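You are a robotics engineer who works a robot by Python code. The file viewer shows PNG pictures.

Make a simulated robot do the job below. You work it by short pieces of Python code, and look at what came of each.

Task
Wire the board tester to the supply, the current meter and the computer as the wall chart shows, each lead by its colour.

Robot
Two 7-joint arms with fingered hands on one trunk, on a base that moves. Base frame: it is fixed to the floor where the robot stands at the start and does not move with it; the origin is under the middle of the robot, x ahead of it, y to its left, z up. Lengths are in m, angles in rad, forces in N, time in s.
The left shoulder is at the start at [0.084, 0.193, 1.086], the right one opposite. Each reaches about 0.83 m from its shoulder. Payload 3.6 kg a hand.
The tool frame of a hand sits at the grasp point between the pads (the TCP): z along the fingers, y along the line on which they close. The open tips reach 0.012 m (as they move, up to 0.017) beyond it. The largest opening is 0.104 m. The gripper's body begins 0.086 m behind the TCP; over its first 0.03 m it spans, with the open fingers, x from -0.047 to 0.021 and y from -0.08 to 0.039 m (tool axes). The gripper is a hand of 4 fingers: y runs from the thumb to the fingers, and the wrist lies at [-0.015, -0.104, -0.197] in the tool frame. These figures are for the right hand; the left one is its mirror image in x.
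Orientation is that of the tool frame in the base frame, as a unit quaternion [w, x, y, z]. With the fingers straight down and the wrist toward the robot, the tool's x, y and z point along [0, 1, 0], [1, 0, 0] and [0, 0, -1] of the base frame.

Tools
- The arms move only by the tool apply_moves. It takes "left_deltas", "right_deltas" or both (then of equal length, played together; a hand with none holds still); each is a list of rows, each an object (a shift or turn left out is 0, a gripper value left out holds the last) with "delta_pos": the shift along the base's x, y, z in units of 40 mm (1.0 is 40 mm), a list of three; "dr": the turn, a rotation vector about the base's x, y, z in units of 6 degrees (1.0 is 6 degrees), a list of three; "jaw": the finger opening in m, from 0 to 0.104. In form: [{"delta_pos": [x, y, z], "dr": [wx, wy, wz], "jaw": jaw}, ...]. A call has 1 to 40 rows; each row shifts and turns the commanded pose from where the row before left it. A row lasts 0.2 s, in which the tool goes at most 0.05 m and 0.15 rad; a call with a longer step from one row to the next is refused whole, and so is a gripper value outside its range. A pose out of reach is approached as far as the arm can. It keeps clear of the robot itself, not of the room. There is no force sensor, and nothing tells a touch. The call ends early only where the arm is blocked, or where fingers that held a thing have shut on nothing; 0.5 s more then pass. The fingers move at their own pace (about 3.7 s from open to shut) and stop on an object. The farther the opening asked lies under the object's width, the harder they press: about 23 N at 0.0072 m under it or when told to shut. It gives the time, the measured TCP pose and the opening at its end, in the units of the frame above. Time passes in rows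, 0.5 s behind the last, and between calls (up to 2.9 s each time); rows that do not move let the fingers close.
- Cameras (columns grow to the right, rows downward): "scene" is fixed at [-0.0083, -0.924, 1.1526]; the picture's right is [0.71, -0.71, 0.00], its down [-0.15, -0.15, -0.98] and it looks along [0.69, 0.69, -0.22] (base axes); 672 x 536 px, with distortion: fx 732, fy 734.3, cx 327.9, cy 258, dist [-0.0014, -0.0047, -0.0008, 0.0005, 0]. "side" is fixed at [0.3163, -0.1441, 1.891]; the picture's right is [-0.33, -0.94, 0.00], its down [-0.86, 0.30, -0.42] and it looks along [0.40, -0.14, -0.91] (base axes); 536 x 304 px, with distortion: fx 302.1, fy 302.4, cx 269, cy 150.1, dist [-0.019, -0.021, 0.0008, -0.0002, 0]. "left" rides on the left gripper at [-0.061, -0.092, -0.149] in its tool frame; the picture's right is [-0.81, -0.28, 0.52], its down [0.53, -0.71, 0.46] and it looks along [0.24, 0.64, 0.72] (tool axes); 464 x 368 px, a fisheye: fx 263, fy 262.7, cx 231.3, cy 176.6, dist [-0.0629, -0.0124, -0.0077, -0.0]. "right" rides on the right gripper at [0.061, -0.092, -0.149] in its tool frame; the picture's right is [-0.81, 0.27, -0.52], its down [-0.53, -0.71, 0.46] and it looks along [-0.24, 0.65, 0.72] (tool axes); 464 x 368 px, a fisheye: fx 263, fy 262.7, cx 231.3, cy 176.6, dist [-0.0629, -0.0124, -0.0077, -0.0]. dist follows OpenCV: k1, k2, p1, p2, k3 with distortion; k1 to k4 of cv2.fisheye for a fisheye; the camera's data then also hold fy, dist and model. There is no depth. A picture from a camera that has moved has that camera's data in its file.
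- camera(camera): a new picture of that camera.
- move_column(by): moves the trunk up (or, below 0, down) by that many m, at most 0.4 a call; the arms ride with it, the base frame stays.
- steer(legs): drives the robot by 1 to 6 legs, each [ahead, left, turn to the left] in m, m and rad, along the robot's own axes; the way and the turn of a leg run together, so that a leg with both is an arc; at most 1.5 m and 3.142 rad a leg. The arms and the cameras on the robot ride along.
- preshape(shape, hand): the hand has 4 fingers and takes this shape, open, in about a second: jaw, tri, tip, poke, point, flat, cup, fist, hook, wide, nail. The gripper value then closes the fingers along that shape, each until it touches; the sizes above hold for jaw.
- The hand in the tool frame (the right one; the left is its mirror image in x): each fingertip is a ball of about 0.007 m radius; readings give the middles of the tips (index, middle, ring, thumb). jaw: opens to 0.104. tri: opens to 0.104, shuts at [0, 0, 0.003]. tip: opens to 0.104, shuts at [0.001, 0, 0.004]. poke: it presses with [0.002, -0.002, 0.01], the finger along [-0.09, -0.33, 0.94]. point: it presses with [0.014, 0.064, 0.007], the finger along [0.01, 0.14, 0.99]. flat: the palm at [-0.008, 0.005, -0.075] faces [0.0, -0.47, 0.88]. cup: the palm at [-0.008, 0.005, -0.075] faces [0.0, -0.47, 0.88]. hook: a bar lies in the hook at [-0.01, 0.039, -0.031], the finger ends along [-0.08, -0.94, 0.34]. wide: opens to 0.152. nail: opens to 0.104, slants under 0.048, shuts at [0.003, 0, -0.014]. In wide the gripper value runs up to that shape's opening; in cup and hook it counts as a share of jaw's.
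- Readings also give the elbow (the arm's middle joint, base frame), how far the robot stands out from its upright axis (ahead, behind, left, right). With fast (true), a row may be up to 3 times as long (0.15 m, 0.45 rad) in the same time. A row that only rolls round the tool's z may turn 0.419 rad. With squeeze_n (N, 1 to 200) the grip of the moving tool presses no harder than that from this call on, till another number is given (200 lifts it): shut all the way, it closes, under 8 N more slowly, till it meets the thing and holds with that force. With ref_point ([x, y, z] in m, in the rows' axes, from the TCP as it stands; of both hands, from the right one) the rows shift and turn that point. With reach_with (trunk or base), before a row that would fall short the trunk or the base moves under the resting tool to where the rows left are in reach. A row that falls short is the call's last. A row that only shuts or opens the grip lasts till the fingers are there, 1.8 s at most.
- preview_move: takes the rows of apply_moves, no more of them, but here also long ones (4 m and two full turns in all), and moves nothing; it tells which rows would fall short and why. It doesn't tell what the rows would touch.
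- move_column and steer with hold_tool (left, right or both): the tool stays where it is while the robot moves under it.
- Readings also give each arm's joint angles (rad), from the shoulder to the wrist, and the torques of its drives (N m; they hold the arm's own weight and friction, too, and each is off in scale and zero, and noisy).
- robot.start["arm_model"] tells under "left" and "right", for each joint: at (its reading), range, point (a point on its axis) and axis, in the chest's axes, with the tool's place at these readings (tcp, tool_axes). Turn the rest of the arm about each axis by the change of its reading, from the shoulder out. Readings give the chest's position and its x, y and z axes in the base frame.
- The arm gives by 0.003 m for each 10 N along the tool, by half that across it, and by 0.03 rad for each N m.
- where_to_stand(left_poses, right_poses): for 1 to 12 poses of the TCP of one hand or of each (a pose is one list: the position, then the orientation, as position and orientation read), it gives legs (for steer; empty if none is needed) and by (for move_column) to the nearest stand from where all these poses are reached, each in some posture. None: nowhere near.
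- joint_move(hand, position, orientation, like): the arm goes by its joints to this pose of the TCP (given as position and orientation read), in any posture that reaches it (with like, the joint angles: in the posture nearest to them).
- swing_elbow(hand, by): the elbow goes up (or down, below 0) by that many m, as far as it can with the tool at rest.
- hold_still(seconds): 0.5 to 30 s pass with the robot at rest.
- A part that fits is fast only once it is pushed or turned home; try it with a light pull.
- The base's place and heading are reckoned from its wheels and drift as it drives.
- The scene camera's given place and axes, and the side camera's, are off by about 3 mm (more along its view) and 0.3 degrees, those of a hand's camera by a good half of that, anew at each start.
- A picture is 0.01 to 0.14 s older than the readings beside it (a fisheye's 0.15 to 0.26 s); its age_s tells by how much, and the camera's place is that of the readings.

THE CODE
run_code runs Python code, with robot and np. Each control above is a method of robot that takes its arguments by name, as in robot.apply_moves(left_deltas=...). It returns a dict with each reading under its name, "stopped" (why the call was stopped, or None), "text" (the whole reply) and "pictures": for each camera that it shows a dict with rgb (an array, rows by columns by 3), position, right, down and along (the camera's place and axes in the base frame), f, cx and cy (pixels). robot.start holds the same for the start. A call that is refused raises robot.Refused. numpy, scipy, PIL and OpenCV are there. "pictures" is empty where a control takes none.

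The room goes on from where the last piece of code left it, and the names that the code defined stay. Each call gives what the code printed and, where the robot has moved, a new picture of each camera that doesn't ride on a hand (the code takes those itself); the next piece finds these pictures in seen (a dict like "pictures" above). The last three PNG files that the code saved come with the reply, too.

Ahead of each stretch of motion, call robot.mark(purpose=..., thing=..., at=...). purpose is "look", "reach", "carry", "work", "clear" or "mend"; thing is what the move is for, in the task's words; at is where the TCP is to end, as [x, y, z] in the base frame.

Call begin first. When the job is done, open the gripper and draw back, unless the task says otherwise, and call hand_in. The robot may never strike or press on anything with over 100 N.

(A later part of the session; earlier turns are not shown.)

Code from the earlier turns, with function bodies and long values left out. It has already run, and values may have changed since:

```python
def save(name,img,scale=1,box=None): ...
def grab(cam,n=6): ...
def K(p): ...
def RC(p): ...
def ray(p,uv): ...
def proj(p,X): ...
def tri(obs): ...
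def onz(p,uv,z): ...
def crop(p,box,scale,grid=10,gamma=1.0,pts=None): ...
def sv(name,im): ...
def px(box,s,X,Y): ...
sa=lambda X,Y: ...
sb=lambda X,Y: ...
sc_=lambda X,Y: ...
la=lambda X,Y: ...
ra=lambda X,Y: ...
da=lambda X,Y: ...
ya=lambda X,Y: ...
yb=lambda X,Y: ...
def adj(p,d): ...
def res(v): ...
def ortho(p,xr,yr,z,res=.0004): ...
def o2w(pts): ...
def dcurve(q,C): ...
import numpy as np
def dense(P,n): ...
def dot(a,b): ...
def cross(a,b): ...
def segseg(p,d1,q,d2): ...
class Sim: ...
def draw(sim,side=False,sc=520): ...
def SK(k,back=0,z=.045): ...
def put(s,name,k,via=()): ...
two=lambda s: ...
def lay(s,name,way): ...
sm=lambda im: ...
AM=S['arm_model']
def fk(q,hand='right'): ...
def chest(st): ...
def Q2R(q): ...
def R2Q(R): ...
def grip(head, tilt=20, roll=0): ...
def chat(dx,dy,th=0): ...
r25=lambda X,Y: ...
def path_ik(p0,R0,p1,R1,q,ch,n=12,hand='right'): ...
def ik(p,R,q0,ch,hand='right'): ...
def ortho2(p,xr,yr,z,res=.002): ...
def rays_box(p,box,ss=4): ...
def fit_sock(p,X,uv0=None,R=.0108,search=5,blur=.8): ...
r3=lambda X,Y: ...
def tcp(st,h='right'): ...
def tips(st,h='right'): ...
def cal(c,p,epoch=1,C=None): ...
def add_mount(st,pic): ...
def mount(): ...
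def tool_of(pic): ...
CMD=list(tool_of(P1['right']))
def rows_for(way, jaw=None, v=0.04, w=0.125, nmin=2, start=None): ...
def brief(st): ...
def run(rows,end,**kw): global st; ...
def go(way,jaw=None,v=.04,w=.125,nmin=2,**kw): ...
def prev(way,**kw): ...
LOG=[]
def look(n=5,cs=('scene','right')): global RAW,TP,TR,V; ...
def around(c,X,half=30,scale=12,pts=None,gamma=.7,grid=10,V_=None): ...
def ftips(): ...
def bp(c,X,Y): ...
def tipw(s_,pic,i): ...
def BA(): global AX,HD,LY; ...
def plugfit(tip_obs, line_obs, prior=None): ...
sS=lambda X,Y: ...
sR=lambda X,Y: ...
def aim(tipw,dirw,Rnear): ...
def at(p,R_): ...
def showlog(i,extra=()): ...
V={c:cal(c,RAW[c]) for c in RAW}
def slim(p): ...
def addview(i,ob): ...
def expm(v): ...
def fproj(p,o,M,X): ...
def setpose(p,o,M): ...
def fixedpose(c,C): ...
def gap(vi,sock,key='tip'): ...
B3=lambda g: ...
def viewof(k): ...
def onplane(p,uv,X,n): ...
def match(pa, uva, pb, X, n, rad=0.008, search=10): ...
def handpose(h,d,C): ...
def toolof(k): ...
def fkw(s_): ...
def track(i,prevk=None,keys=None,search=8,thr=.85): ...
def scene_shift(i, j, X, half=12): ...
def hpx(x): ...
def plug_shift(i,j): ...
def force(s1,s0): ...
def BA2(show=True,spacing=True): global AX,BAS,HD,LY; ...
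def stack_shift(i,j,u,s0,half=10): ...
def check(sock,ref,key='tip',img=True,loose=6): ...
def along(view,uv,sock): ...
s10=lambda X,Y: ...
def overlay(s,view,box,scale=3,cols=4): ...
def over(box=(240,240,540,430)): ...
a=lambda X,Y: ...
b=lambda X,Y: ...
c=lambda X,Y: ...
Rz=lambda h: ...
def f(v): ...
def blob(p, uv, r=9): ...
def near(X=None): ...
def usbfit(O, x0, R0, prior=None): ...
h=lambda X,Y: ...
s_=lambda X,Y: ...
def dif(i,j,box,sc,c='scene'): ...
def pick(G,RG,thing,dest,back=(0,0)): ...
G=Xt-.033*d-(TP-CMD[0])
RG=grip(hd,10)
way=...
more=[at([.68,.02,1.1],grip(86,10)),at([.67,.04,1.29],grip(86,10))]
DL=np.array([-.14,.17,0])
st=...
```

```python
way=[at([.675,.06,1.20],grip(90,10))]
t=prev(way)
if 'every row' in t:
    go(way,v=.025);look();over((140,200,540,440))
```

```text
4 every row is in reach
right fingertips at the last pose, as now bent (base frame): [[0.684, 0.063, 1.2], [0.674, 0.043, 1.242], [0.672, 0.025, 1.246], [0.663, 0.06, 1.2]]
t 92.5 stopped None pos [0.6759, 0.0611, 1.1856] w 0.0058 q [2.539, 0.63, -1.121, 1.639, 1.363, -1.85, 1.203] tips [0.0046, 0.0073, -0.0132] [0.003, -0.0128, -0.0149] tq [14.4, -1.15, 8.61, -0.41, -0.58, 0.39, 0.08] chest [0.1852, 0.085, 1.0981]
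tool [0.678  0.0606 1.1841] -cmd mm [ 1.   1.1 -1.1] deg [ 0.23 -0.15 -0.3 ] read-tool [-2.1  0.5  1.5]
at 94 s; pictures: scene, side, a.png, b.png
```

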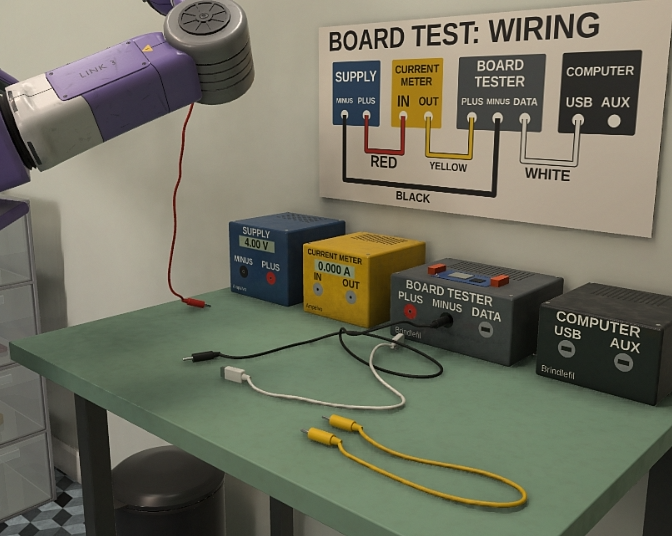

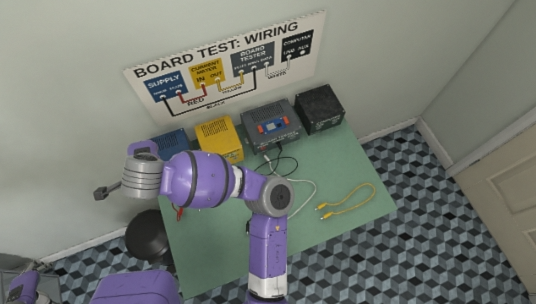

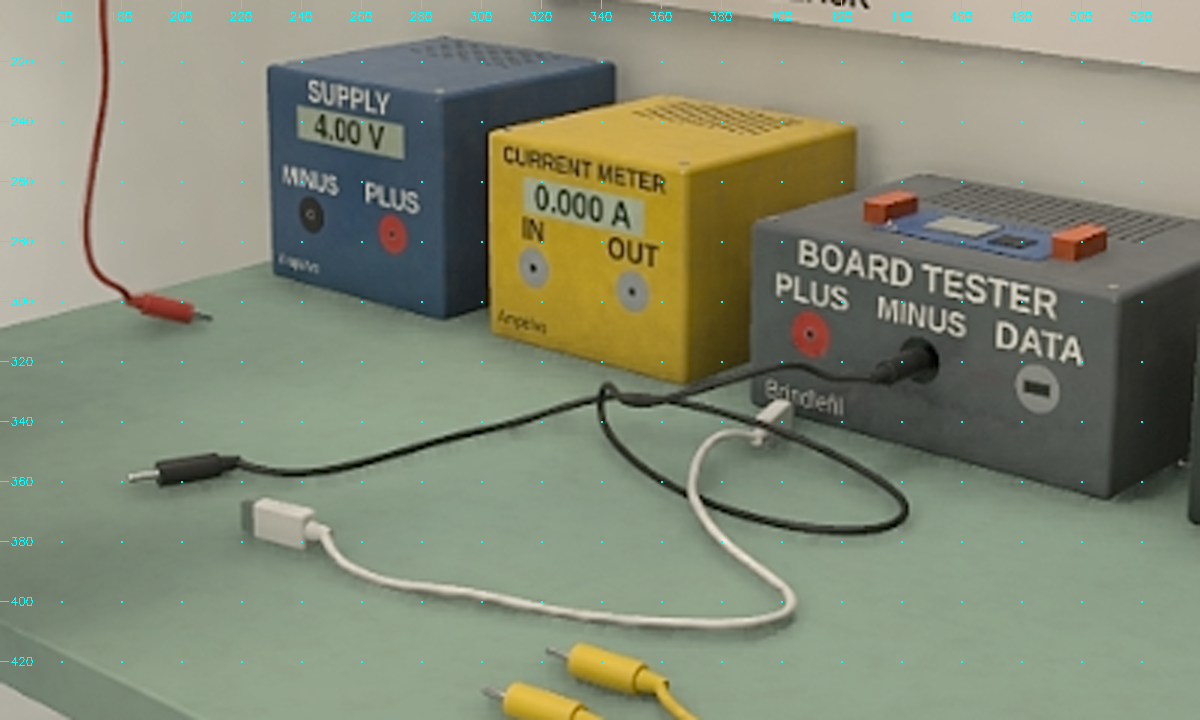

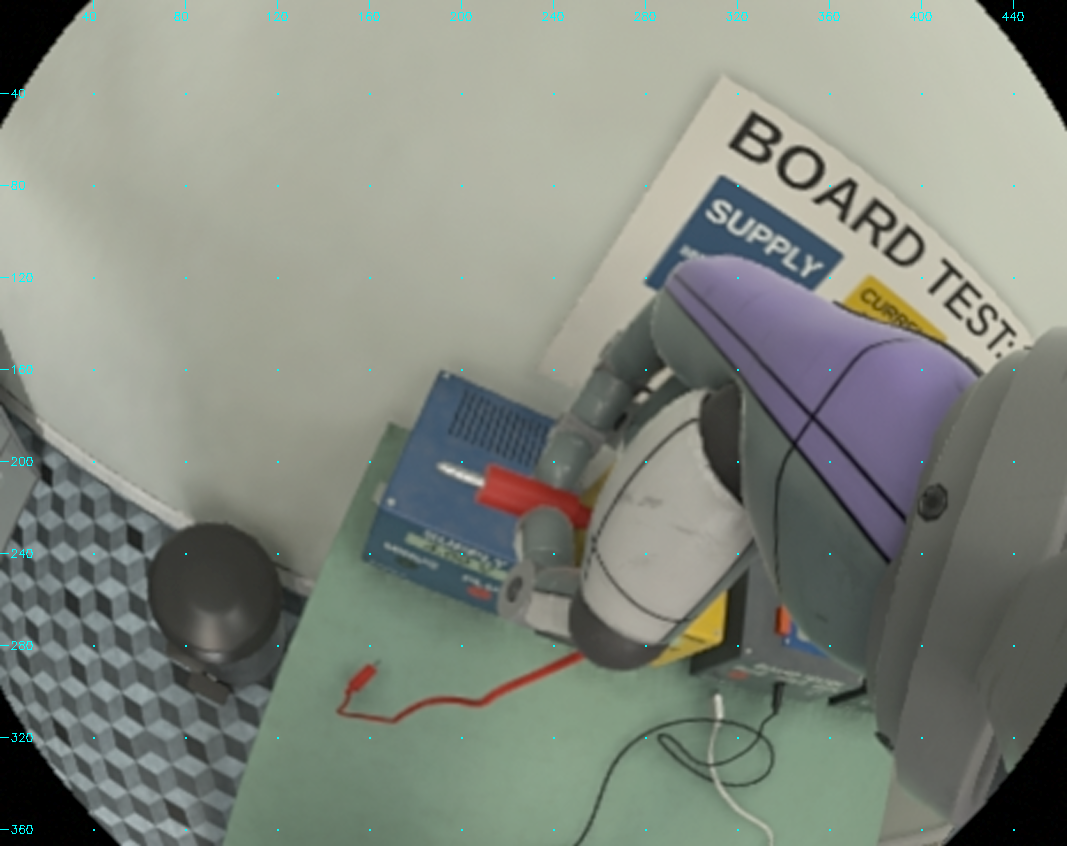

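```python
print(tri([(V['scene'],(210,305.5)),(V['right'],(164.5,286))]),tri([(V['scene'],(183,299.5)),(V['right'],(151.5,300.5))]))
sv('a.png',ortho(V['scene'],(.40,.82),(-.48,.14),.803,.0006))
w1_=[at([.645,-.05,1.205],grip(88,10)),at([.60,-.145,1.185],grip(84,10))]
w2_=[at([.575,-.15,1.05],grip(80,10)),at([.585,-.14,.93],grip(72,10)),at([.635,-.125,.865],grip(58,10,5))]
w3_=[at([.69,-.105,.846],grip(-1,10,25)),at([.765,-.101,.846],grip(-1,10,25))]
prev(w1_);prev(w1_+w2_);prev(w1_+w2_+w3_)
```

```text
(array([0.696 , 0.0666, 0.8022]), array([ 0.6317, -0.1601, -0.687 ,  0.5077])) (array([0.6519, 0.0801, 0.8187]), array([ 0.6803, -0.1216, -0.7214,  0.5483]))
7 every row is in reach
right fingertips at the last pose, as now bent (base frame): [[0.609, -0.144, 1.185], [0.597, -0.162, 1.227], [0.593, -0.18, 1.231], [0.588, -0.144, 1.185]]
16 right hand would fall short: row 13 (row 13: joint 4 at its end (1 is at the shoulder); short by 0.039 m and 0.07 rad; another posture of the arm reaches the last pose; with reach_with the robot looks for a place from which the rows are in reach)
right fingertips at the last pose, as now bent (base frame): [[0.643, -0.128, 0.863], [0.627, -0.141, 0.906], [0.616, -0.156, 0.91], [0.624, -0.119, 0.866]]
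27 right hand would fall short: row 13 (row 13: joint 4 at its end (1 is at the shoulder); short by 0.029 m and 0.052 rad; another posture of the arm reaches the last pose; with reach_with the robot looks for a place from which the rows are in reach)
right fingertips at the last pose, as now bent (base frame): [[0.765, -0.109, 0.841], [0.745, -0.117, 0.884], [0.727, -0.116, 0.888], [0.763, -0.09, 0.851]]
at 94 s; pictures: scene, side, a.png
```

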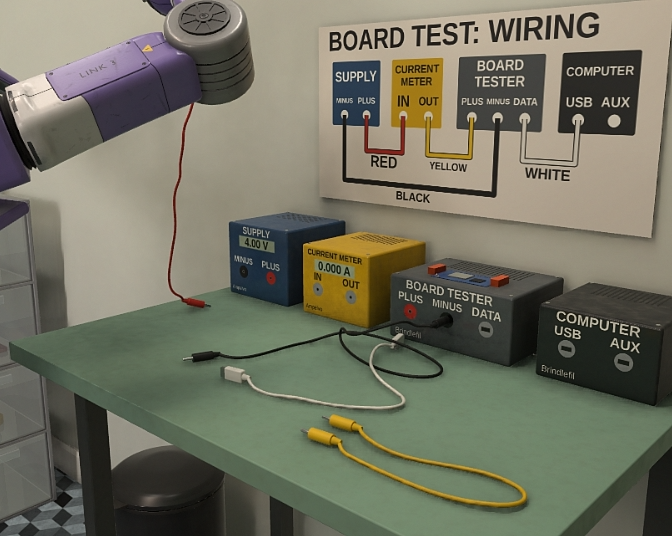

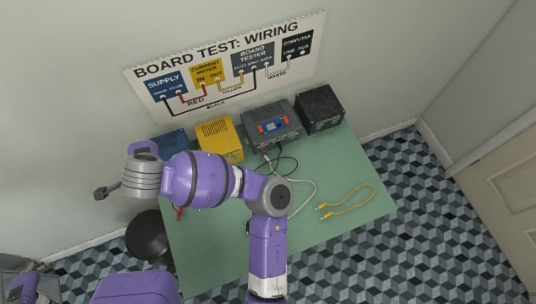

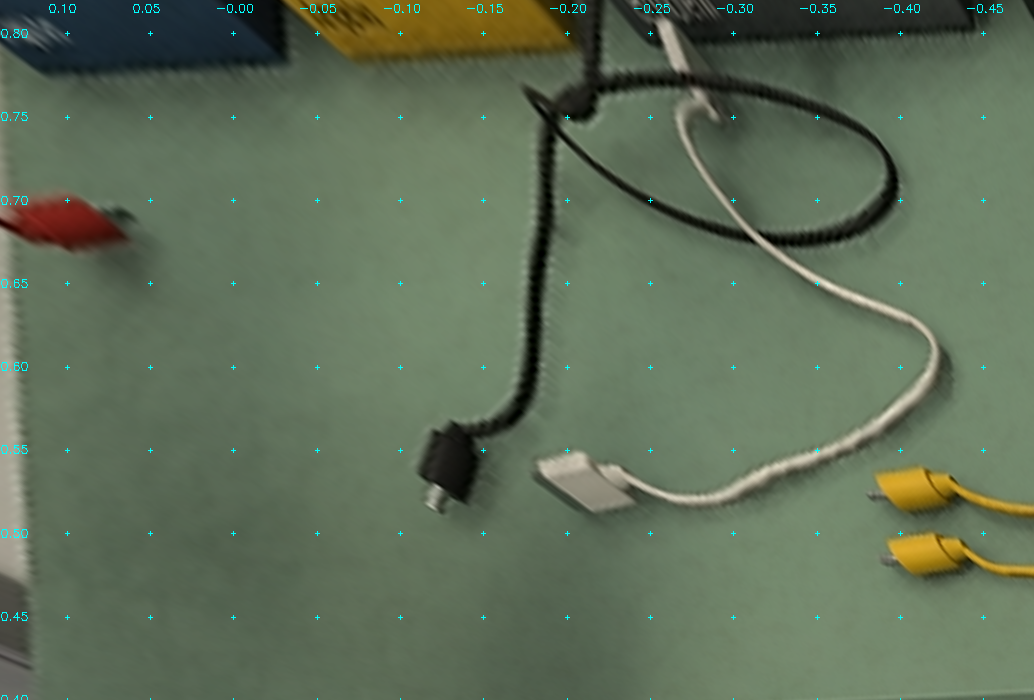

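```python
w1_=[at([.66,-.05,1.2],grip(88,10)),at([.64,-.155,1.18],grip(84,10))]
w2_=[at([.63,-.16,1.05],grip(80,10)),at([.635,-.145,.93],grip(72,10)),at([.655,-.125,.865],grip(58,10,5))]
t=prev(w1_+w2_+w3_)
robot.mark(purpose='carry',thing='red lead plug to meter IN',at=w3_[-1][0].tolist())
go(w1_,v=.03);look();over((140,200,540,440))
```

```text
27 every row is in reach
right fingertips at the last pose, as now bent (base frame): [[0.765, -0.109, 0.841], [0.745, -0.117, 0.884], [0.727, -0.117, 0.888], [0.763, -0.09, 0.85]]
t 96.2 stopped None pos [0.6417, -0.1541, 1.1647] w 0.0053 q [2.471, 1.21, -0.984, 1.855, 1.48, -1.881, 0.942] tips [0.0046, 0.0073, -0.0132] [0.003, -0.0128, -0.0149] tq [10.03, -2.97, 7.5, -0.86, -0.44, 0.45, 0.04] chest [0.1871, 0.0837, 1.0968]
tool [ 0.6426 -0.1554  1.1648] -cmd mm [ 0.7  0.2 -0.4] deg [-0.1  -0.03  0.09] read-tool [-0.9  1.3 -0.1]
at 98 s; pictures: scene, side, a.png, b.png
```

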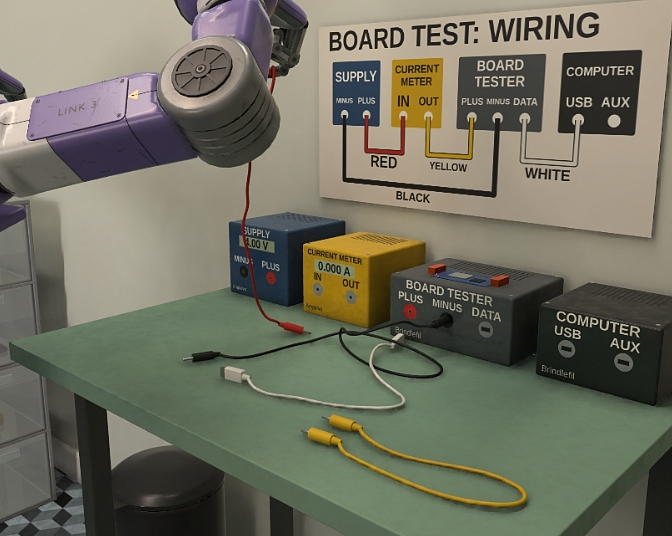

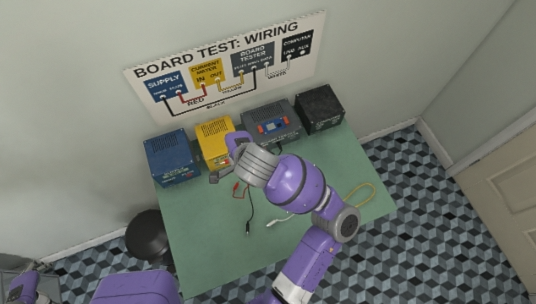

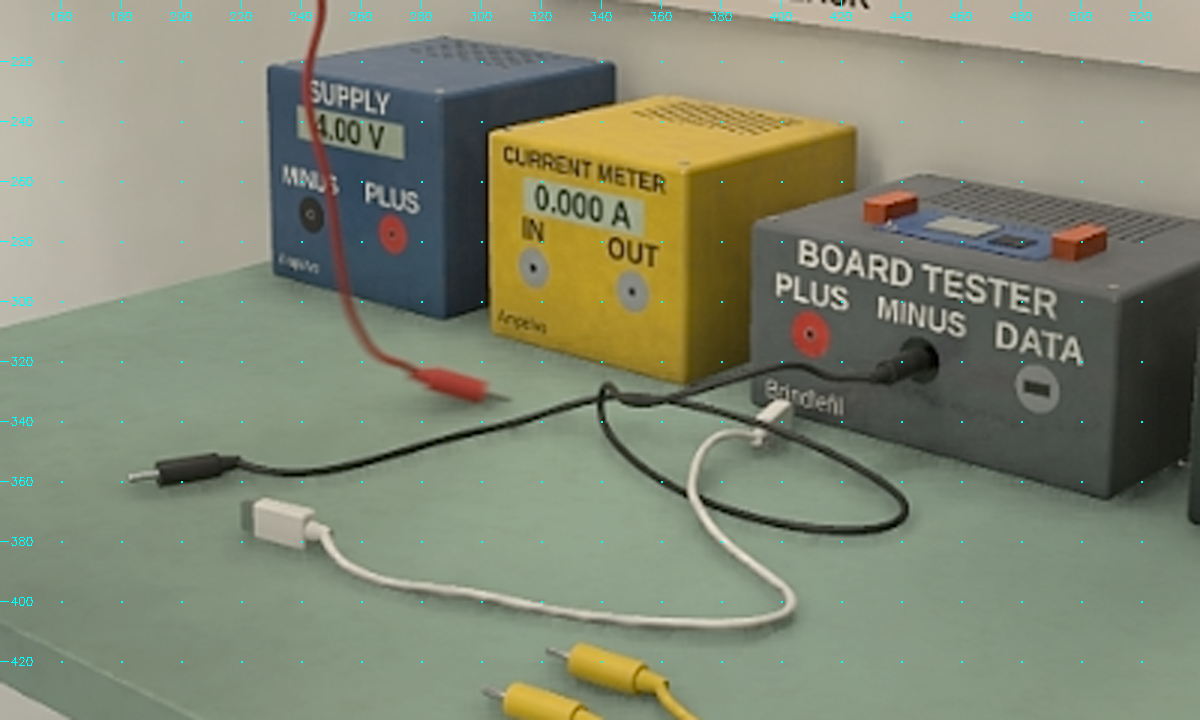

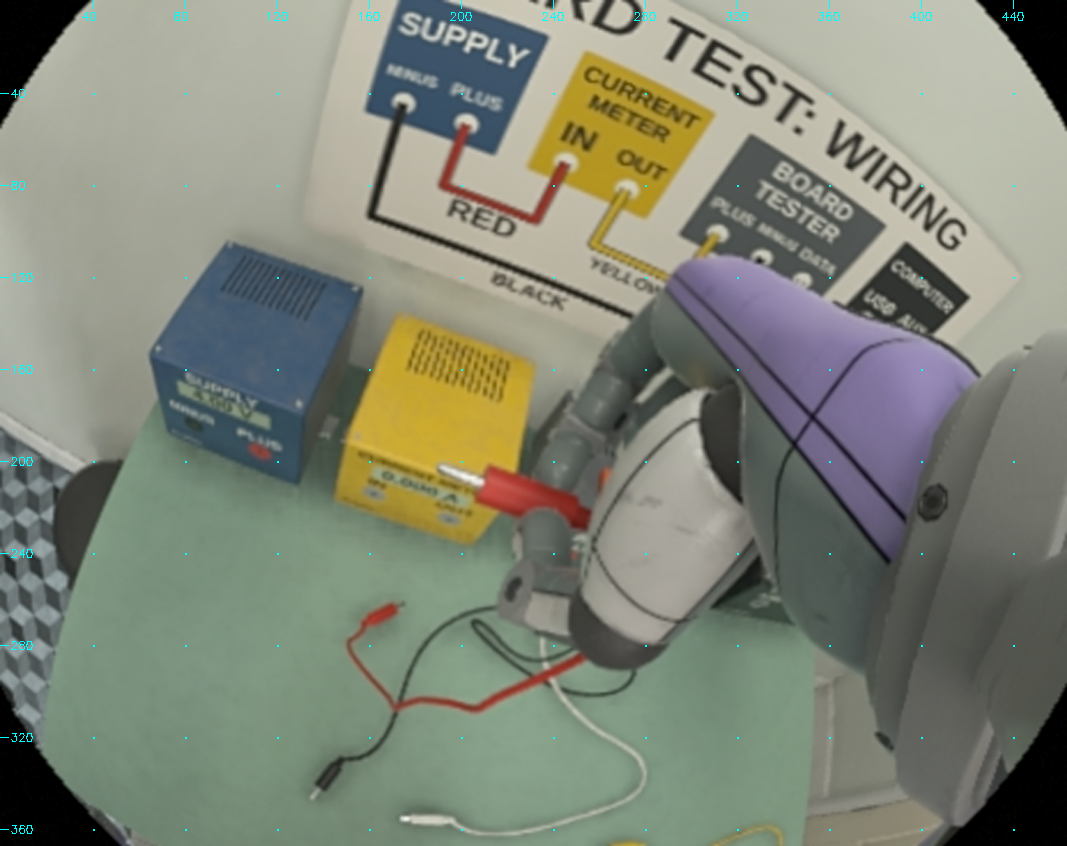

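```python
print(tri([(V['scene'],(309.5,333)),(V['right'],(175.5,261.5))]),tri([(V['scene'],(277,323)),(V['right'],(157,270.5))]))
print(np.round(AM['right']['range'],2))
q0=np.array([1.2,1.3,-.7,1.8,.8,-1.2,1.2]);c0,cR=chest(st)
for dz in(0,.15):
    for P_ in [(.68,-.12),(.66,0),(.55,-.03),(.47,-.03)]:
        s=''
        for hd in(-70,-45,-20,5,30,160,190,215,240):
            q,e,el=ik(*at([*P_,.808],grip(hd,10)),q0+[0,0,0,0,0,0,(60-hd)/70],(c0+[0,0,dz],cR));s+=' %d:%s'%(hd,'ok(%.1f,%.2f)'%(q[5],el[2]) if e<.01 else '--')
        print(dz,P_,s)
```

```text
(array([ 0.715 , -0.1588,  0.8022]), array([ 0.6808, -0.2211, -0.8273,  0.6001])) (array([ 0.678 , -0.1276,  0.819 ]), array([ 0.7122, -0.1754, -0.8239,  0.5973]))
[[-1.15  2.97]
 [-0.4   2.57]
 [-2.57  2.57]
 [ 0.03  2.51]
 [-2.86  2.86]
 [-2.01  2.01]
 [-3.    3.  ]]
Traceback (most recent call last):
  File "code96", line 8, in <module>
    q,e,el=ik(*at([*P_,.808],grip(hd,10)),q0+[0,0,0,0,0,0,(60-hd)/70],(c0+[0,0,dz],cR));s+=' %d:%s'%(hd,'ok(%.1f,%.2f)'%(q[5],el[2]) if e<.01 else '--')
                                                                                                        ~~~~~~~~~~~~~~~^~~~~~~~~~~~~
TypeError: only length-1 arrays can be converted to Python scalars
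at 98 s; pictures: none, as the robot has not moved
```

```python
for dz in(0,.15):
    for P_ in [(.68,-.12),(.66,0),(.55,-.03),(.47,-.03)]:
        s=''
        for hd in(-70,-45,-20,5,30,160,190,215,240):
            q,e,el=ik(*at([*P_,.808],grip(hd,10)),q0+[0,0,0,0,0,0,(60-hd)/70],(c0+[0,0,dz],cR));s+=' %d:%s'%(hd,'ok(%.1f,%.1f,%.2f)'%(q[5],q[6],el[3][2]) if e<.01 else '--')
        print(dz,P_,s)
```

```text
0 (0.68, -0.12)  -70:-- -45:-- -20:-- 5:ok(-2.0,2.7,1.02) 30:ok(-1.9,2.1,0.96) 160:ok(-1.4,-0.8,0.96) 190:ok(-1.7,-1.3,0.96) 215:ok(-2.0,-1.6,0.97) 240:ok(-2.0,-2.0,1.01)
0 (0.66, 0)  -70:-- -45:-- -20:-- 5:ok(-2.0,3.0,1.04) 30:ok(-2.0,2.5,1.00) 160:ok(-1.2,-0.4,0.95) 190:ok(-1.6,-1.0,0.95) 215:ok(-1.8,-1.4,0.96) 240:ok(-2.0,-1.7,0.98)
0 (0.55, -0.03)  -70:-- -45:-- -20:-- 5:-- 30:ok(-2.0,3.0,1.05) 160:ok(-1.0,-0.3,0.98) 190:ok(-1.4,-0.8,0.95) 215:ok(-1.7,-1.1,0.95) 240:ok(-1.9,-1.4,0.95)
0 (0.47, -0.03)  -70:-- -45:-- -20:-- 5:-- 30:-- 160:ok(-0.8,-0.1,1.04) 190:ok(-1.2,-0.7,0.98) 215:ok(-1.5,-1.0,0.96) 240:ok(-1.8,-1.3,0.95)
0.15 (0.68, -0.12)  -70:ok(-2.0,2.7,1.04) -45:-- -20:ok(-1.9,2.8,1.06) 5:ok(-1.8,2.5,1.05) 30:ok(-1.6,2.2,1.05) 160:ok(-1.2,-1.1,1.05) 190:ok(-1.6,-1.6,1.06) 215:ok(-1.8,-2.1,1.08) 240:--
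0.15 (0.66, 0)  -70:ok(-2.0,2.9,1.06) -45:-- -20:-- 5:ok(-2.0,2.7,1.03) 30:ok(-1.8,2.3,1.02) 160:ok(-1.0,-0.7,1.04) 190:ok(-1.4,-1.3,1.05) 215:ok(-1.7,-1.7,1.06) 240:ok(-1.8,-2.2,1.08)
0.15 (0.55, -0.03)  -70:-- -45:-- -20:-- 5:-- 30:ok(-2.0,2.4,1.01) 160:ok(-0.8,-0.5,1.07) 190:ok(-1.2,-1.1,1.05) 215:ok(-1.5,-1.4,1.05) 240:ok(-1.7,-1.7,1.04)
0.15 (0.47, -0.03)  -70:-- -45:-- -20:-- 5:-- 30:ok(-2.0,2.0,0.95) 160:ok(-0.6,-0.3,1.10) 190:ok(-1.0,-1.0,1.07) 215:ok(-1.4,-1.3,1.05) 240:ok(-1.6,-1.6,1.04)
at 98 s; pictures: none, as the robot has not moved
```

```python
w1_=[at([.65,-.125,1.175],grip(130,10)),at([.635,-.125,1.14],grip(160,10)),at([.59,-.135,1.04],grip(160,10))]
w2_=[at([.585,-.085,.96],grip(130,10)),at([.61,-.01,.90],grip(90,10)),at([.65,.015,.865],grip(55,10,10))]
w3_=[at([.70,.008,.846],grip(-1,10,30)),at([.76,.01,.846],grip(-1,10,30))]
t=prev(w1_);prev(w1_+w2_+w3_)
if 'every row' in t:
    robot.mark(purpose='carry',thing='red lead plug to supply PLUS',at=w3_[-1][0].tolist())
    go(w1_,v=.03);look();over((140,200,540,440))
```

```text
15 every row is in reach
right fingertips at the last pose, as now bent (base frame): [[0.591, -0.124, 1.039], [0.606, -0.14, 1.081], [0.623, -0.148, 1.085], [0.586, -0.145, 1.04]]
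40 every row is in reach
right fingertips at the last pose, as now bent (base frame): [[0.76, 0.003, 0.84], [0.74, -0.009, 0.882], [0.722, -0.009, 0.886], [0.758, 0.021, 0.852]]
t 101.9 stopped None pos [0.5903, -0.1318, 1.0258] w 0.0052 q [1.976, 1.41, -0.937, 1.85, 2.131, -1.517, -0.412] tips [0.0046, 0.0073, -0.0132] [0.003, -0.0128, -0.0149] tq [8.83, 1.48, 9.9, 0.06, 0.56, 0.54, 0.06] chest [0.1871, 0.0839, 1.0971]
tool [ 0.5899 -0.1315  1.0262] -cmd mm [-1.2  1.7  1. ] deg [ 0.11 -0.08  0.13] read-tool [ 0.4 -0.3 -0.4]
at 104 s; pictures: scene, side, a.png, b.png
```

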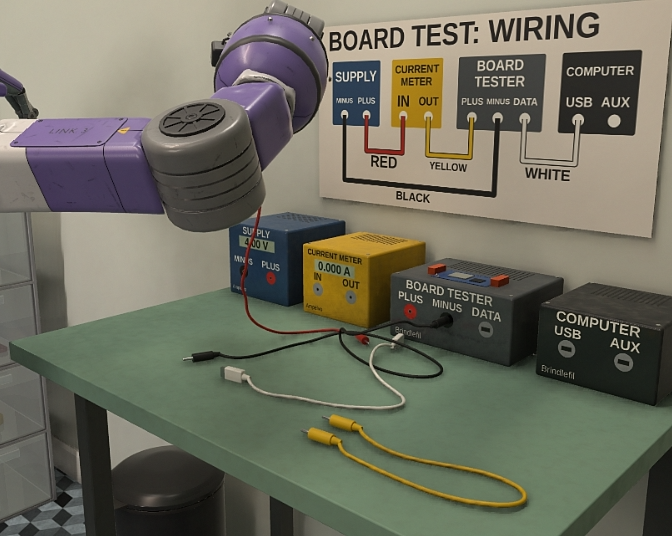

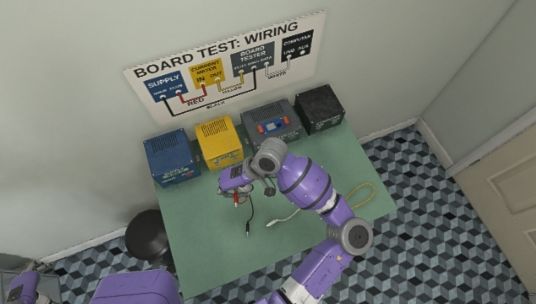

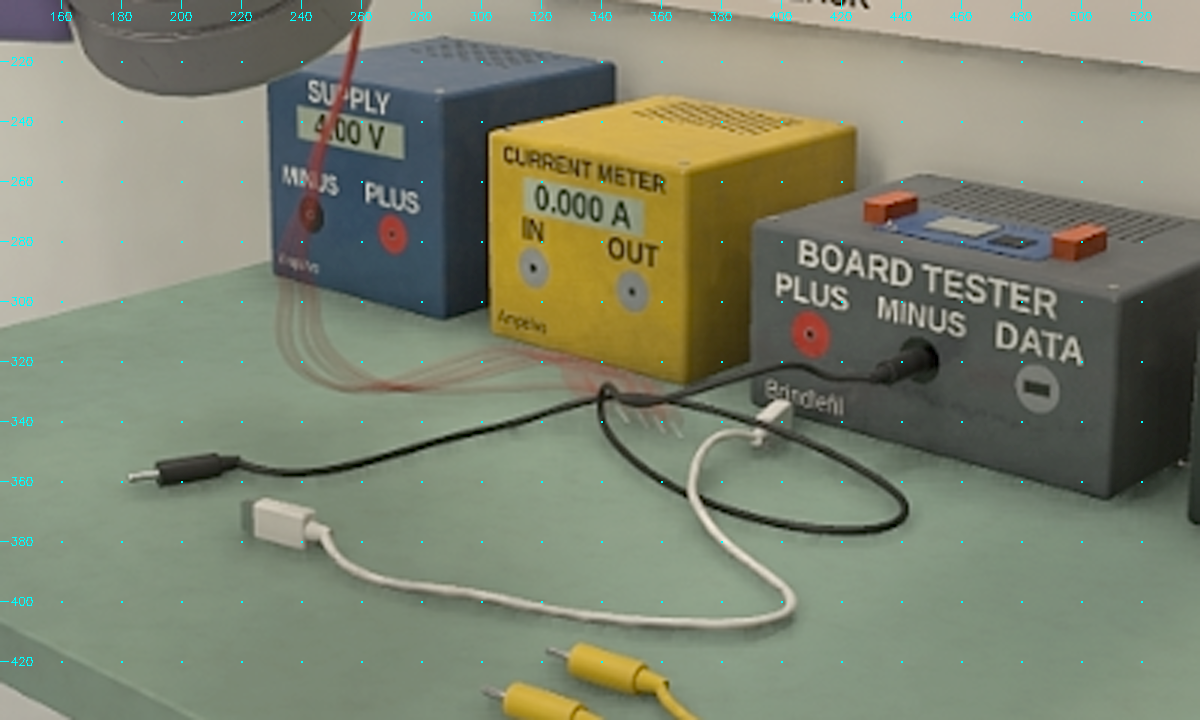

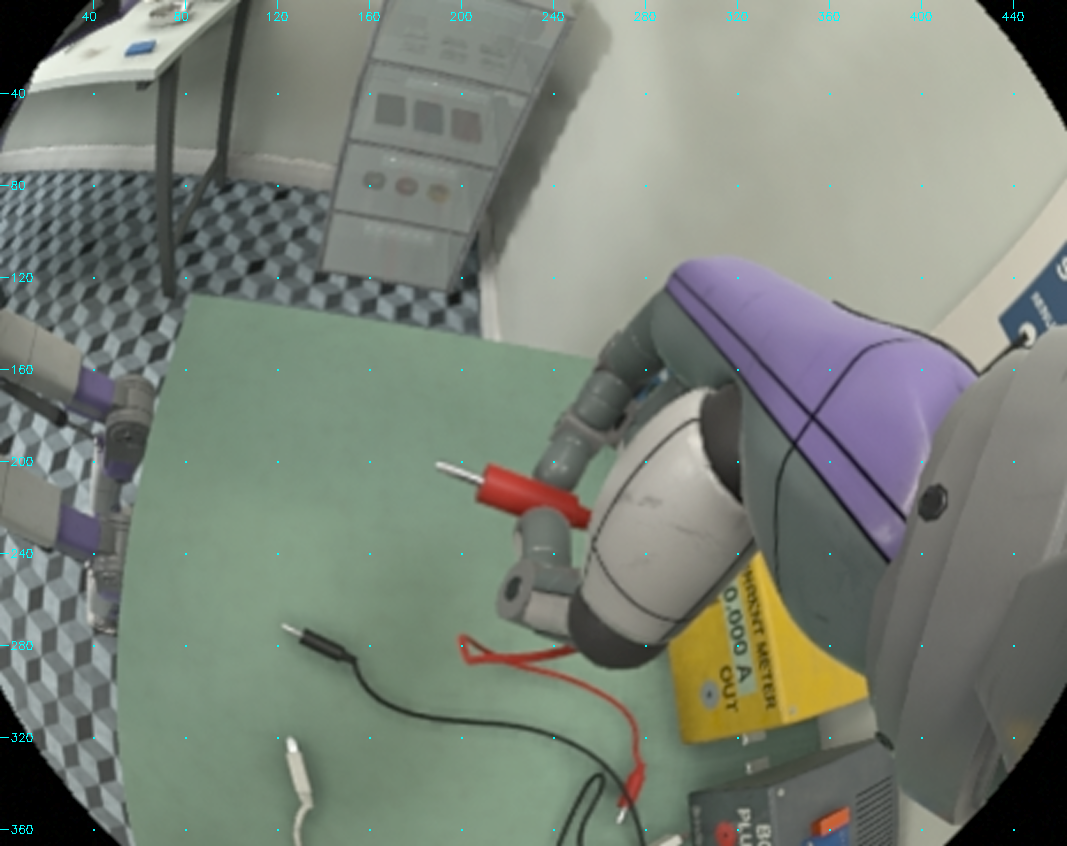

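```python
look();sv('c.png',np.hstack([crop(V['scene'],(300,305,410,375),6,10,.6),crop(V['right'],(220,298,310,368),6,10,.7)]))
w1_=[at([.60,-.09,1.15],grip(163,10)),at([.61,-.06,1.285],grip(168,10))]
t=prev(w1_)
if 'every row' in t:
    robot.mark(purpose='mend',thing='red lead (lift its loose plug clear of the black lead)',at=w1_[-1][0].tolist())
    go(w1_,v=.025);look();over((100,150,540,440))
```

```text
tool [ 0.5899 -0.1315  1.0262] -cmd mm [-1.2  1.7  1. ] deg [ 0.11 -0.08  0.13] read-tool [ 0.4 -0.3 -0.4]
8 every row is in reach
right fingertips at the last pose, as now bent (base frame): [[0.61, -0.049, 1.285], [0.627, -0.063, 1.327], [0.644, -0.069, 1.331], [0.607, -0.07, 1.285]]
t 107.1 stopped None pos [0.609, -0.057, 1.2699] w 0.0053 q [2.714, 0.737, -1.094, 1.045, 2.157, -2.014, -0.278] tips [0.0046, 0.0073, -0.0132] [0.0028, -0.0131, -0.0148] tq [13.31, -3.13, 6.49, 1.07, 0.3, 0.47, 0.02] chest [0.1872, 0.0839, 1.0968]
tool [ 0.6094 -0.0573  1.2702] -cmd mm [-1.4  0.8  0. ] deg [ 0.21  0.29 -0.22] read-tool [-0.4  0.3 -0.3]
at 112 s; pictures: scene, side, c.png, a.png, b.png
```

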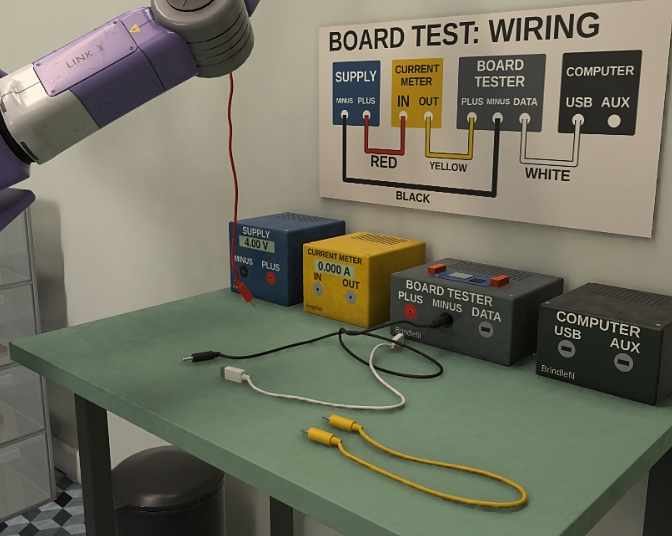

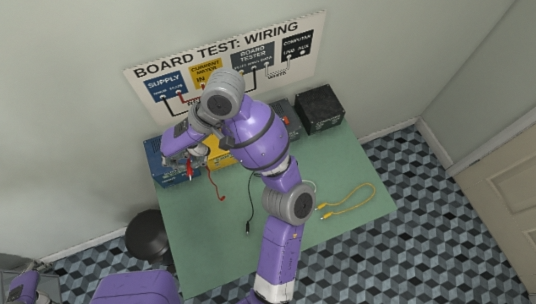

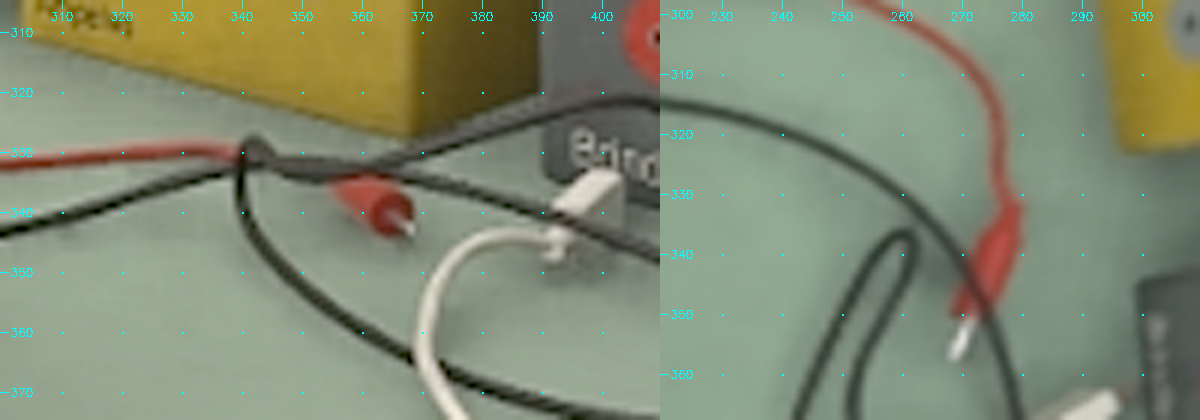

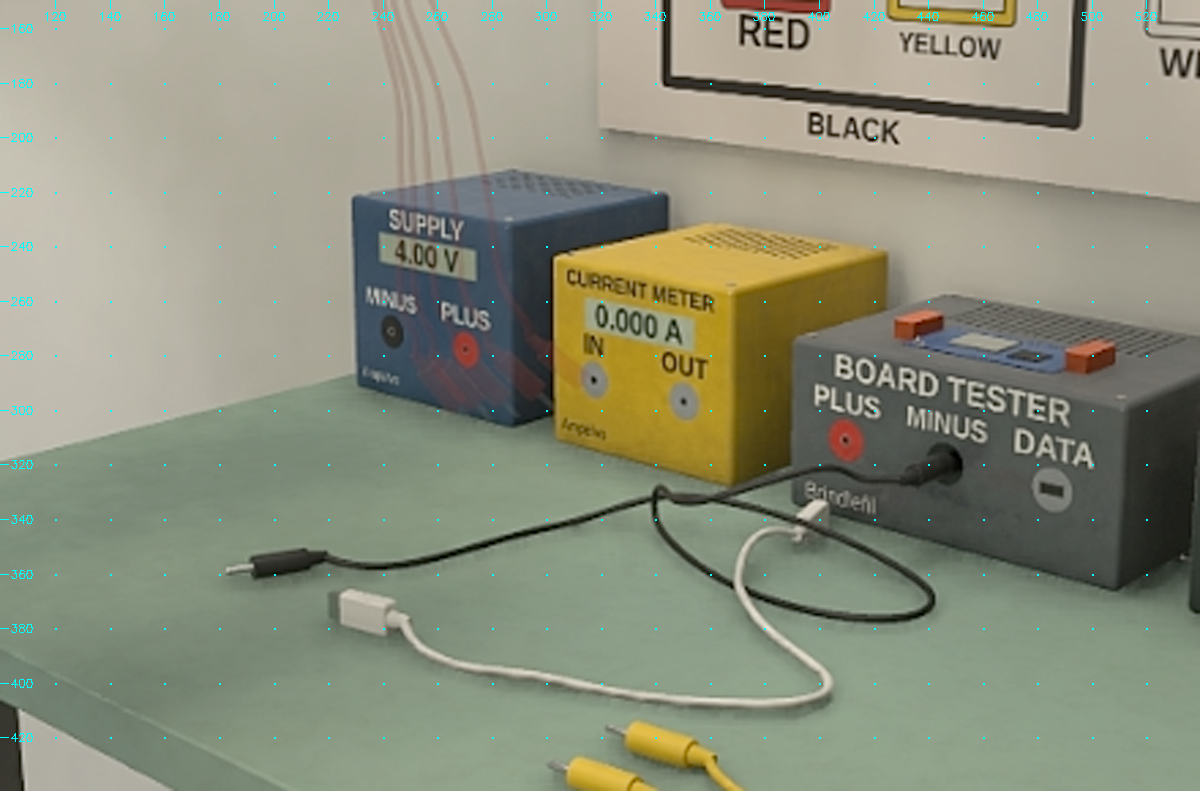

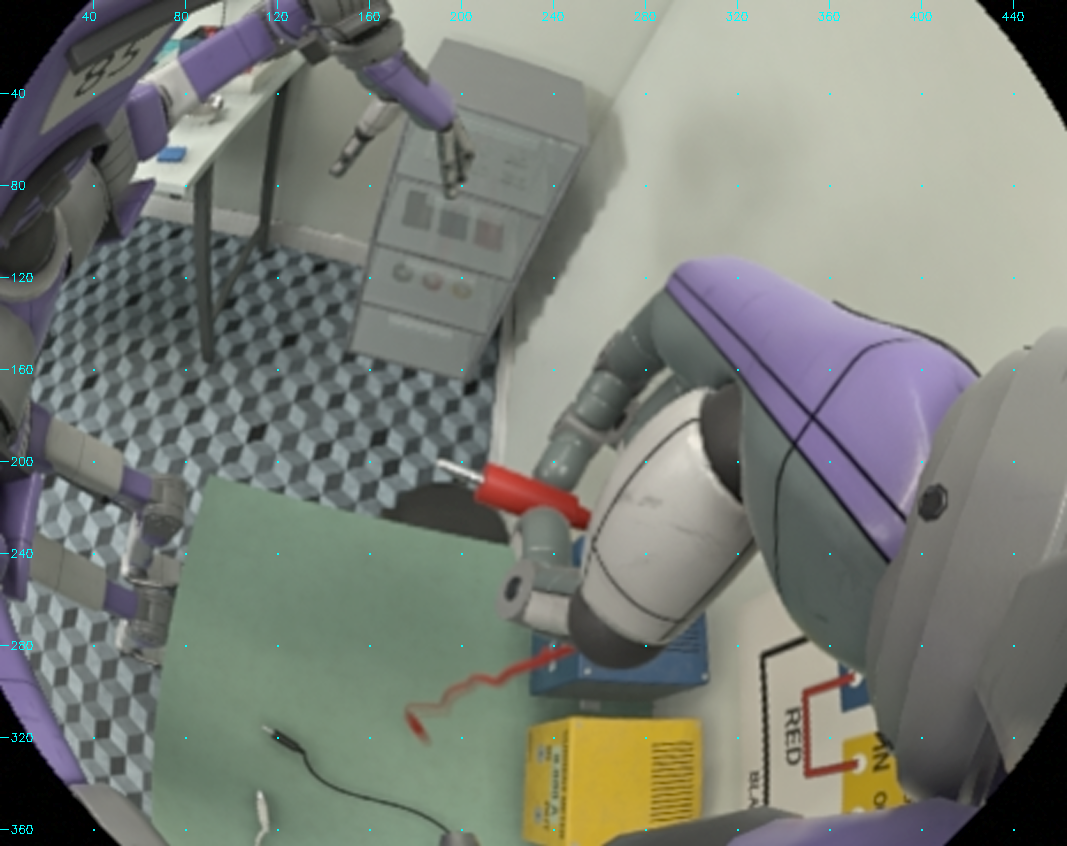

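```python
S=cal('scene',seen['scene']);D=cal('side',seen['side'])
print(tri([(S,(256,307)),(D,(225,200))]),tri([(S,(237,281)),(D,(219,197))]))
for hd,tl,rl,z in[(40,10,0,1.27),(40,25,15,1.27),(50,20,20,1.27),(60,10,0,1.27),(70,10,0,1.27),(35,30,10,1.27)]:
    print(hd,tl,rl,end=' ');prev([at([.64,-.07,1.275],grip(110,tl,rl/2)),at([.68,-.08,z],grip(hd,tl,rl))])
```

```text
(array([ 0.6586, -0.0977,  0.8406]), array([-1.5464,  0.4296,  1.0142, -3.6783])) (array([ 0.6473, -0.0732,  0.879 ]), array([ 0.6215, -0.1674, -0.3781,  1.4184]))
40 10 0 20 right hand would fall short: row 18, 19 (row 18: joint 1, 6 at its end (1 is at the shoulder); short by 0.002 m and 0.105 rad; another posture of the arm reaches the last pose; with reach_with the robot looks for a place from which the rows are in reach)
right fingertips at the last pose, as now bent (base frame): [[0.686, -0.086, 1.269], [0.665, -0.091, 1.311], [0.65, -0.101, 1.315], [0.672, -0.07, 1.27]]
40 25 15 20 every row is in reach
right fingertips at the last pose, as now bent (base frame): [[0.686, -0.086, 1.267], [0.662, -0.105, 1.304], [0.647, -0.115, 1.304], [0.672, -0.071, 1.273]]
50 20 20 19 every row is in reach
right fingertips at the last pose, as now bent (base frame): [[0.687, -0.084, 1.266], [0.672, -0.107, 1.306], [0.659, -0.12, 1.307], [0.671, -0.072, 1.274]]
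60 10 0 17 every row is in reach
right fingertips at the last pose, as now bent (base frame): [[0.688, -0.083, 1.27], [0.669, -0.095, 1.312], [0.659, -0.11, 1.316], [0.669, -0.074, 1.27]]
70 10 0 16 every row is in reach
right fingertips at the last pose, as now bent (base frame): [[0.689, -0.081, 1.27], [0.672, -0.097, 1.312], [0.664, -0.113, 1.316], [0.668, -0.075, 1.27]]
35 30 10 21 every row is in reach
right fingertips at the last pose, as now bent (base frame): [[0.685, -0.086, 1.268], [0.656, -0.102, 1.302], [0.64, -0.11, 1.3], [0.672, -0.07, 1.272]]
at 112 s; pictures: scene, side
```

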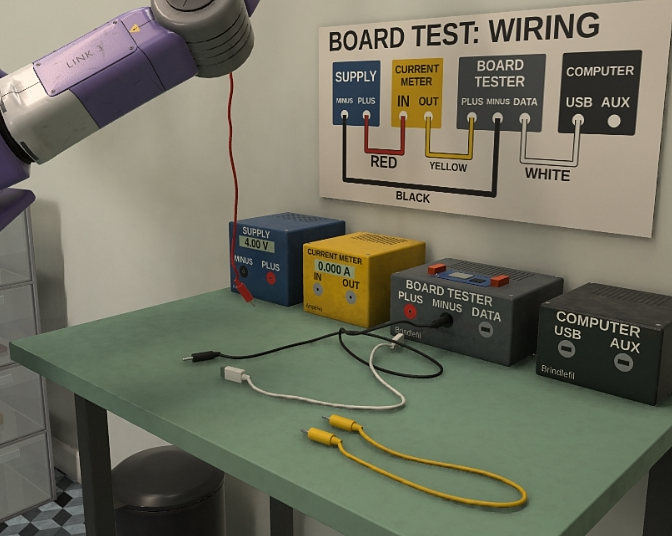

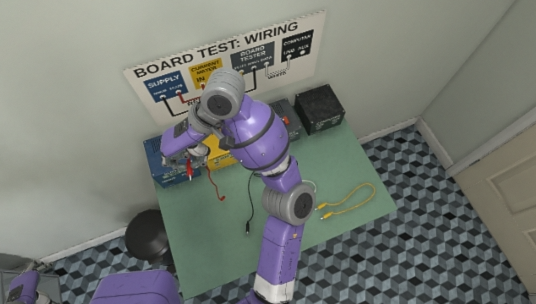

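```python
way=[at([.64,-.055,1.28],grip(110,18,4)),at([.68,-.05,1.272],grip(37,28,10))]
t=prev(way)
if 'every row' in t:
    robot.mark(purpose='carry',thing='red lead plug to meter IN',at=at([.765,-.101,.846],grip(-1,10,25))[0].tolist())
    go(way,w=.14);look(1);over((100,150,540,440))
```

```text
21 every row is in reach
right fingertips at the last pose, as now bent (base frame): [[0.686, -0.056, 1.27], [0.658, -0.072, 1.305], [0.642, -0.081, 1.304], [0.672, -0.04, 1.274]]
t 116.1 stopped None pos [0.6828, -0.046, 1.2573] w 0.0053 q [2.889, 0.757, -1.407, 1.532, 1.456, -2.019, 1.974] tips [0.0046, 0.0073, -0.0132] [0.0028, -0.0131, -0.0148] tq [11.57, -3.29, 7.57, -1.34, -0.55, 0.27, 0.06] chest [0.1872, 0.0838, 1.0968]
tool [ 0.6833 -0.0461  1.2567] -cmd mm [ 0.3  1.  -1. ] deg [-0.15 -0.08  0.16] read-tool [-0.5  0.1  0.6]
at 117 s; pictures: scene, side, a.png, b.png
```

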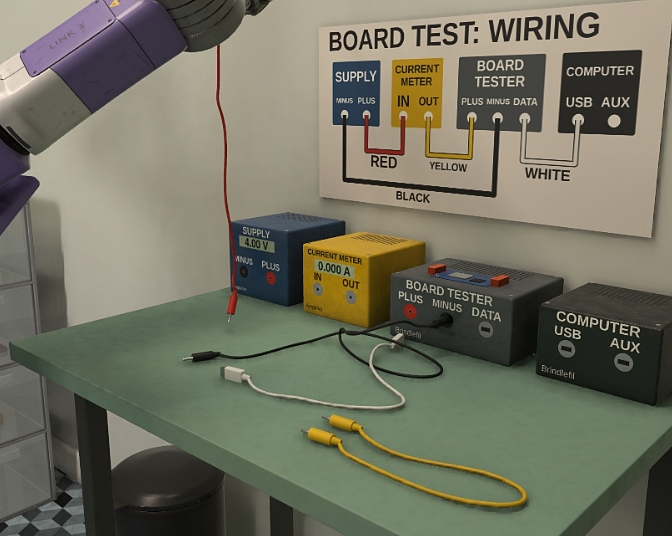

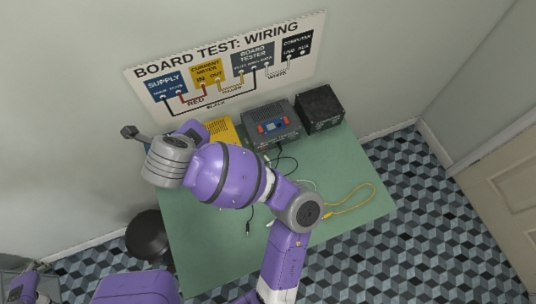

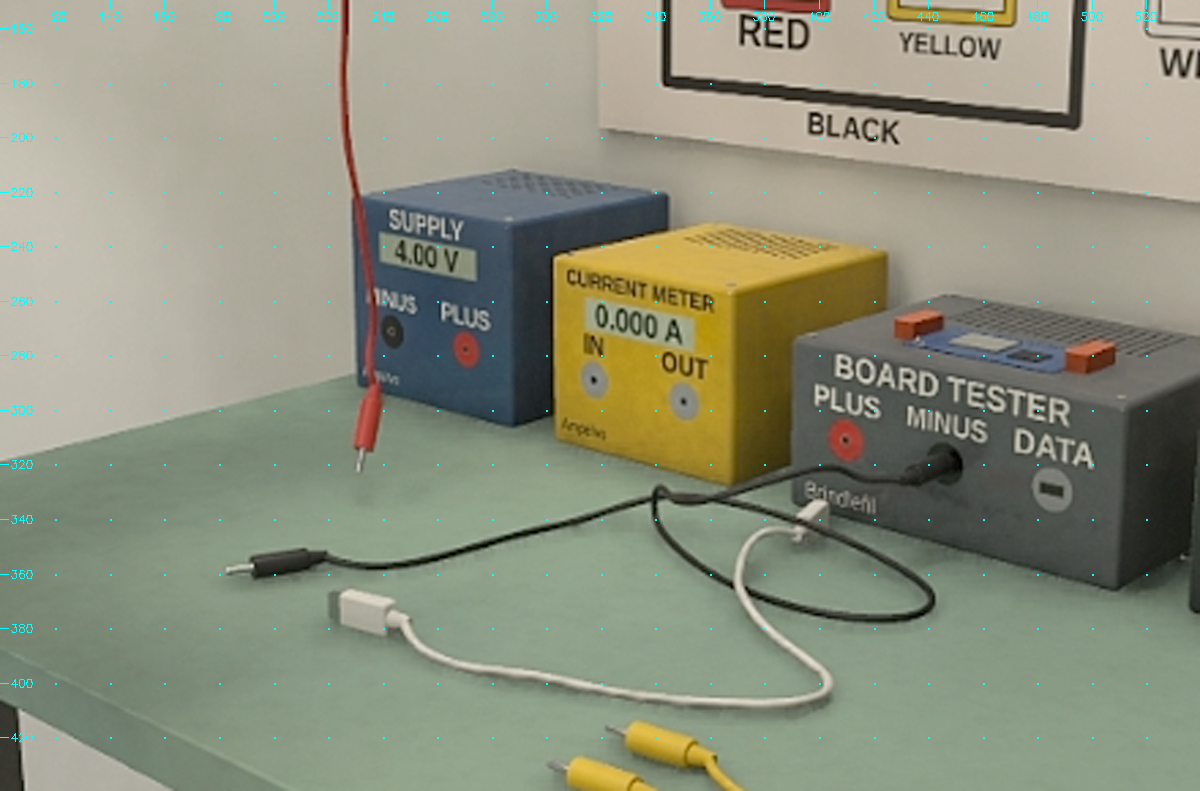

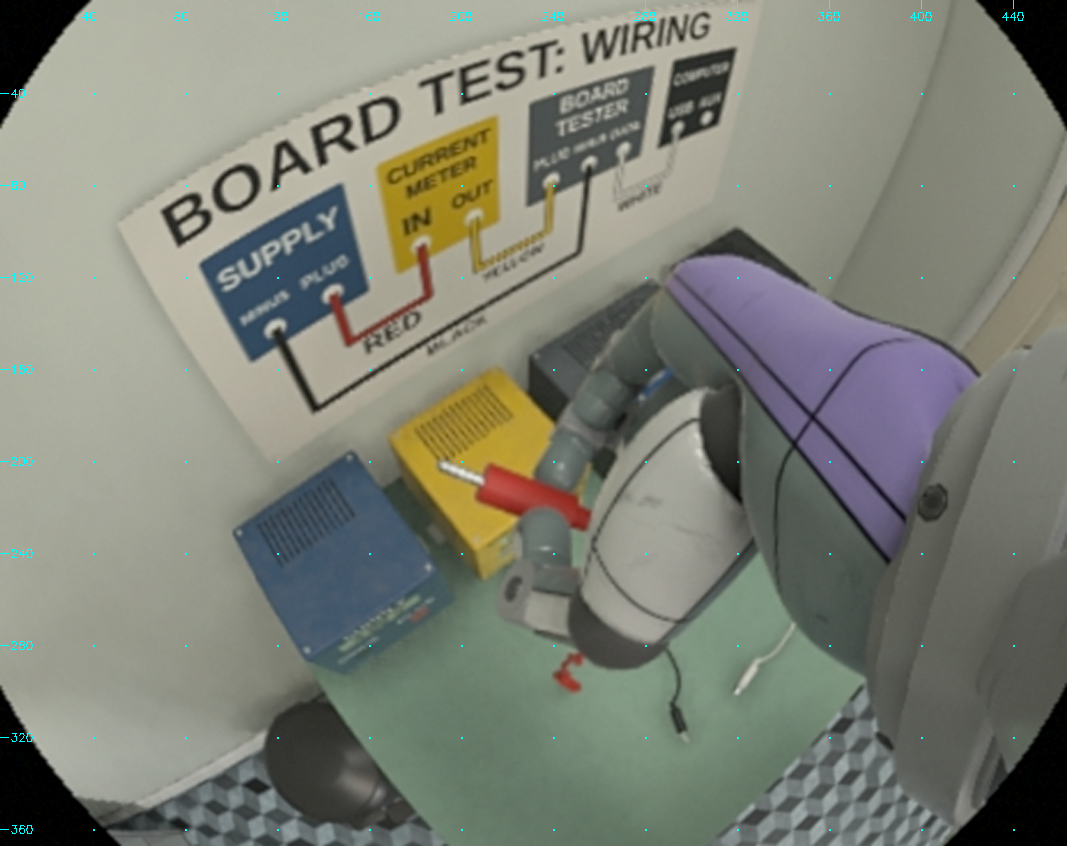

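```python
print(tri([(V['scene'],(230.5,322.5)),(V['right'],(253,299.5))]),tri([(V['scene'],(237.5,287)),(V['right'],(242,293))]))
way=[at([.685,-.045,1.24],grip(30,28,10)),at([.72,-.075,1.15],grip(25,25,12)),at([.735,-.10,1.06],grip(25,20,15))]
t=prev(way)
if 'every row' in t:
    go(way,v=.03);look(1);over((100,150,540,440))
```

```text
(array([ 0.6274, -0.0795,  0.82  ]), array([ 0.1853, -0.0185,  0.011 ,  0.3111])) (array([ 0.6541, -0.0641,  0.8666]), array([ 0.1395, -0.0175,  0.0025,  0.2117]))
8 every row is in reach
right fingertips at the last pose, as now bent (base frame): [[0.739, -0.107, 1.057], [0.715, -0.119, 1.097], [0.697, -0.125, 1.098], [0.729, -0.09, 1.063]]
t 120.3 stopped None pos [0.7352, -0.0974, 1.0441] w 0.0053 q [2.557, 0.988, -1.595, 1.763, 1.346, -1.787, 2.185] tips [0.0046, 0.0073, -0.0132] [0.0019, -0.0132, -0.0156] tq [13.04, -2.89, 10.05, -0.84, -0.57, 0.12, 0.03] chest [0.186, 0.0844, 1.0973]
tool [ 0.7362 -0.0975  1.0451] -cmd mm [ 0.1 -0.1 -0.2] deg [-0.21 -0.06 -0.06] read-tool [-1.   0.1 -1. ]
at 122 s; pictures: scene, side, a.png, b.png
```

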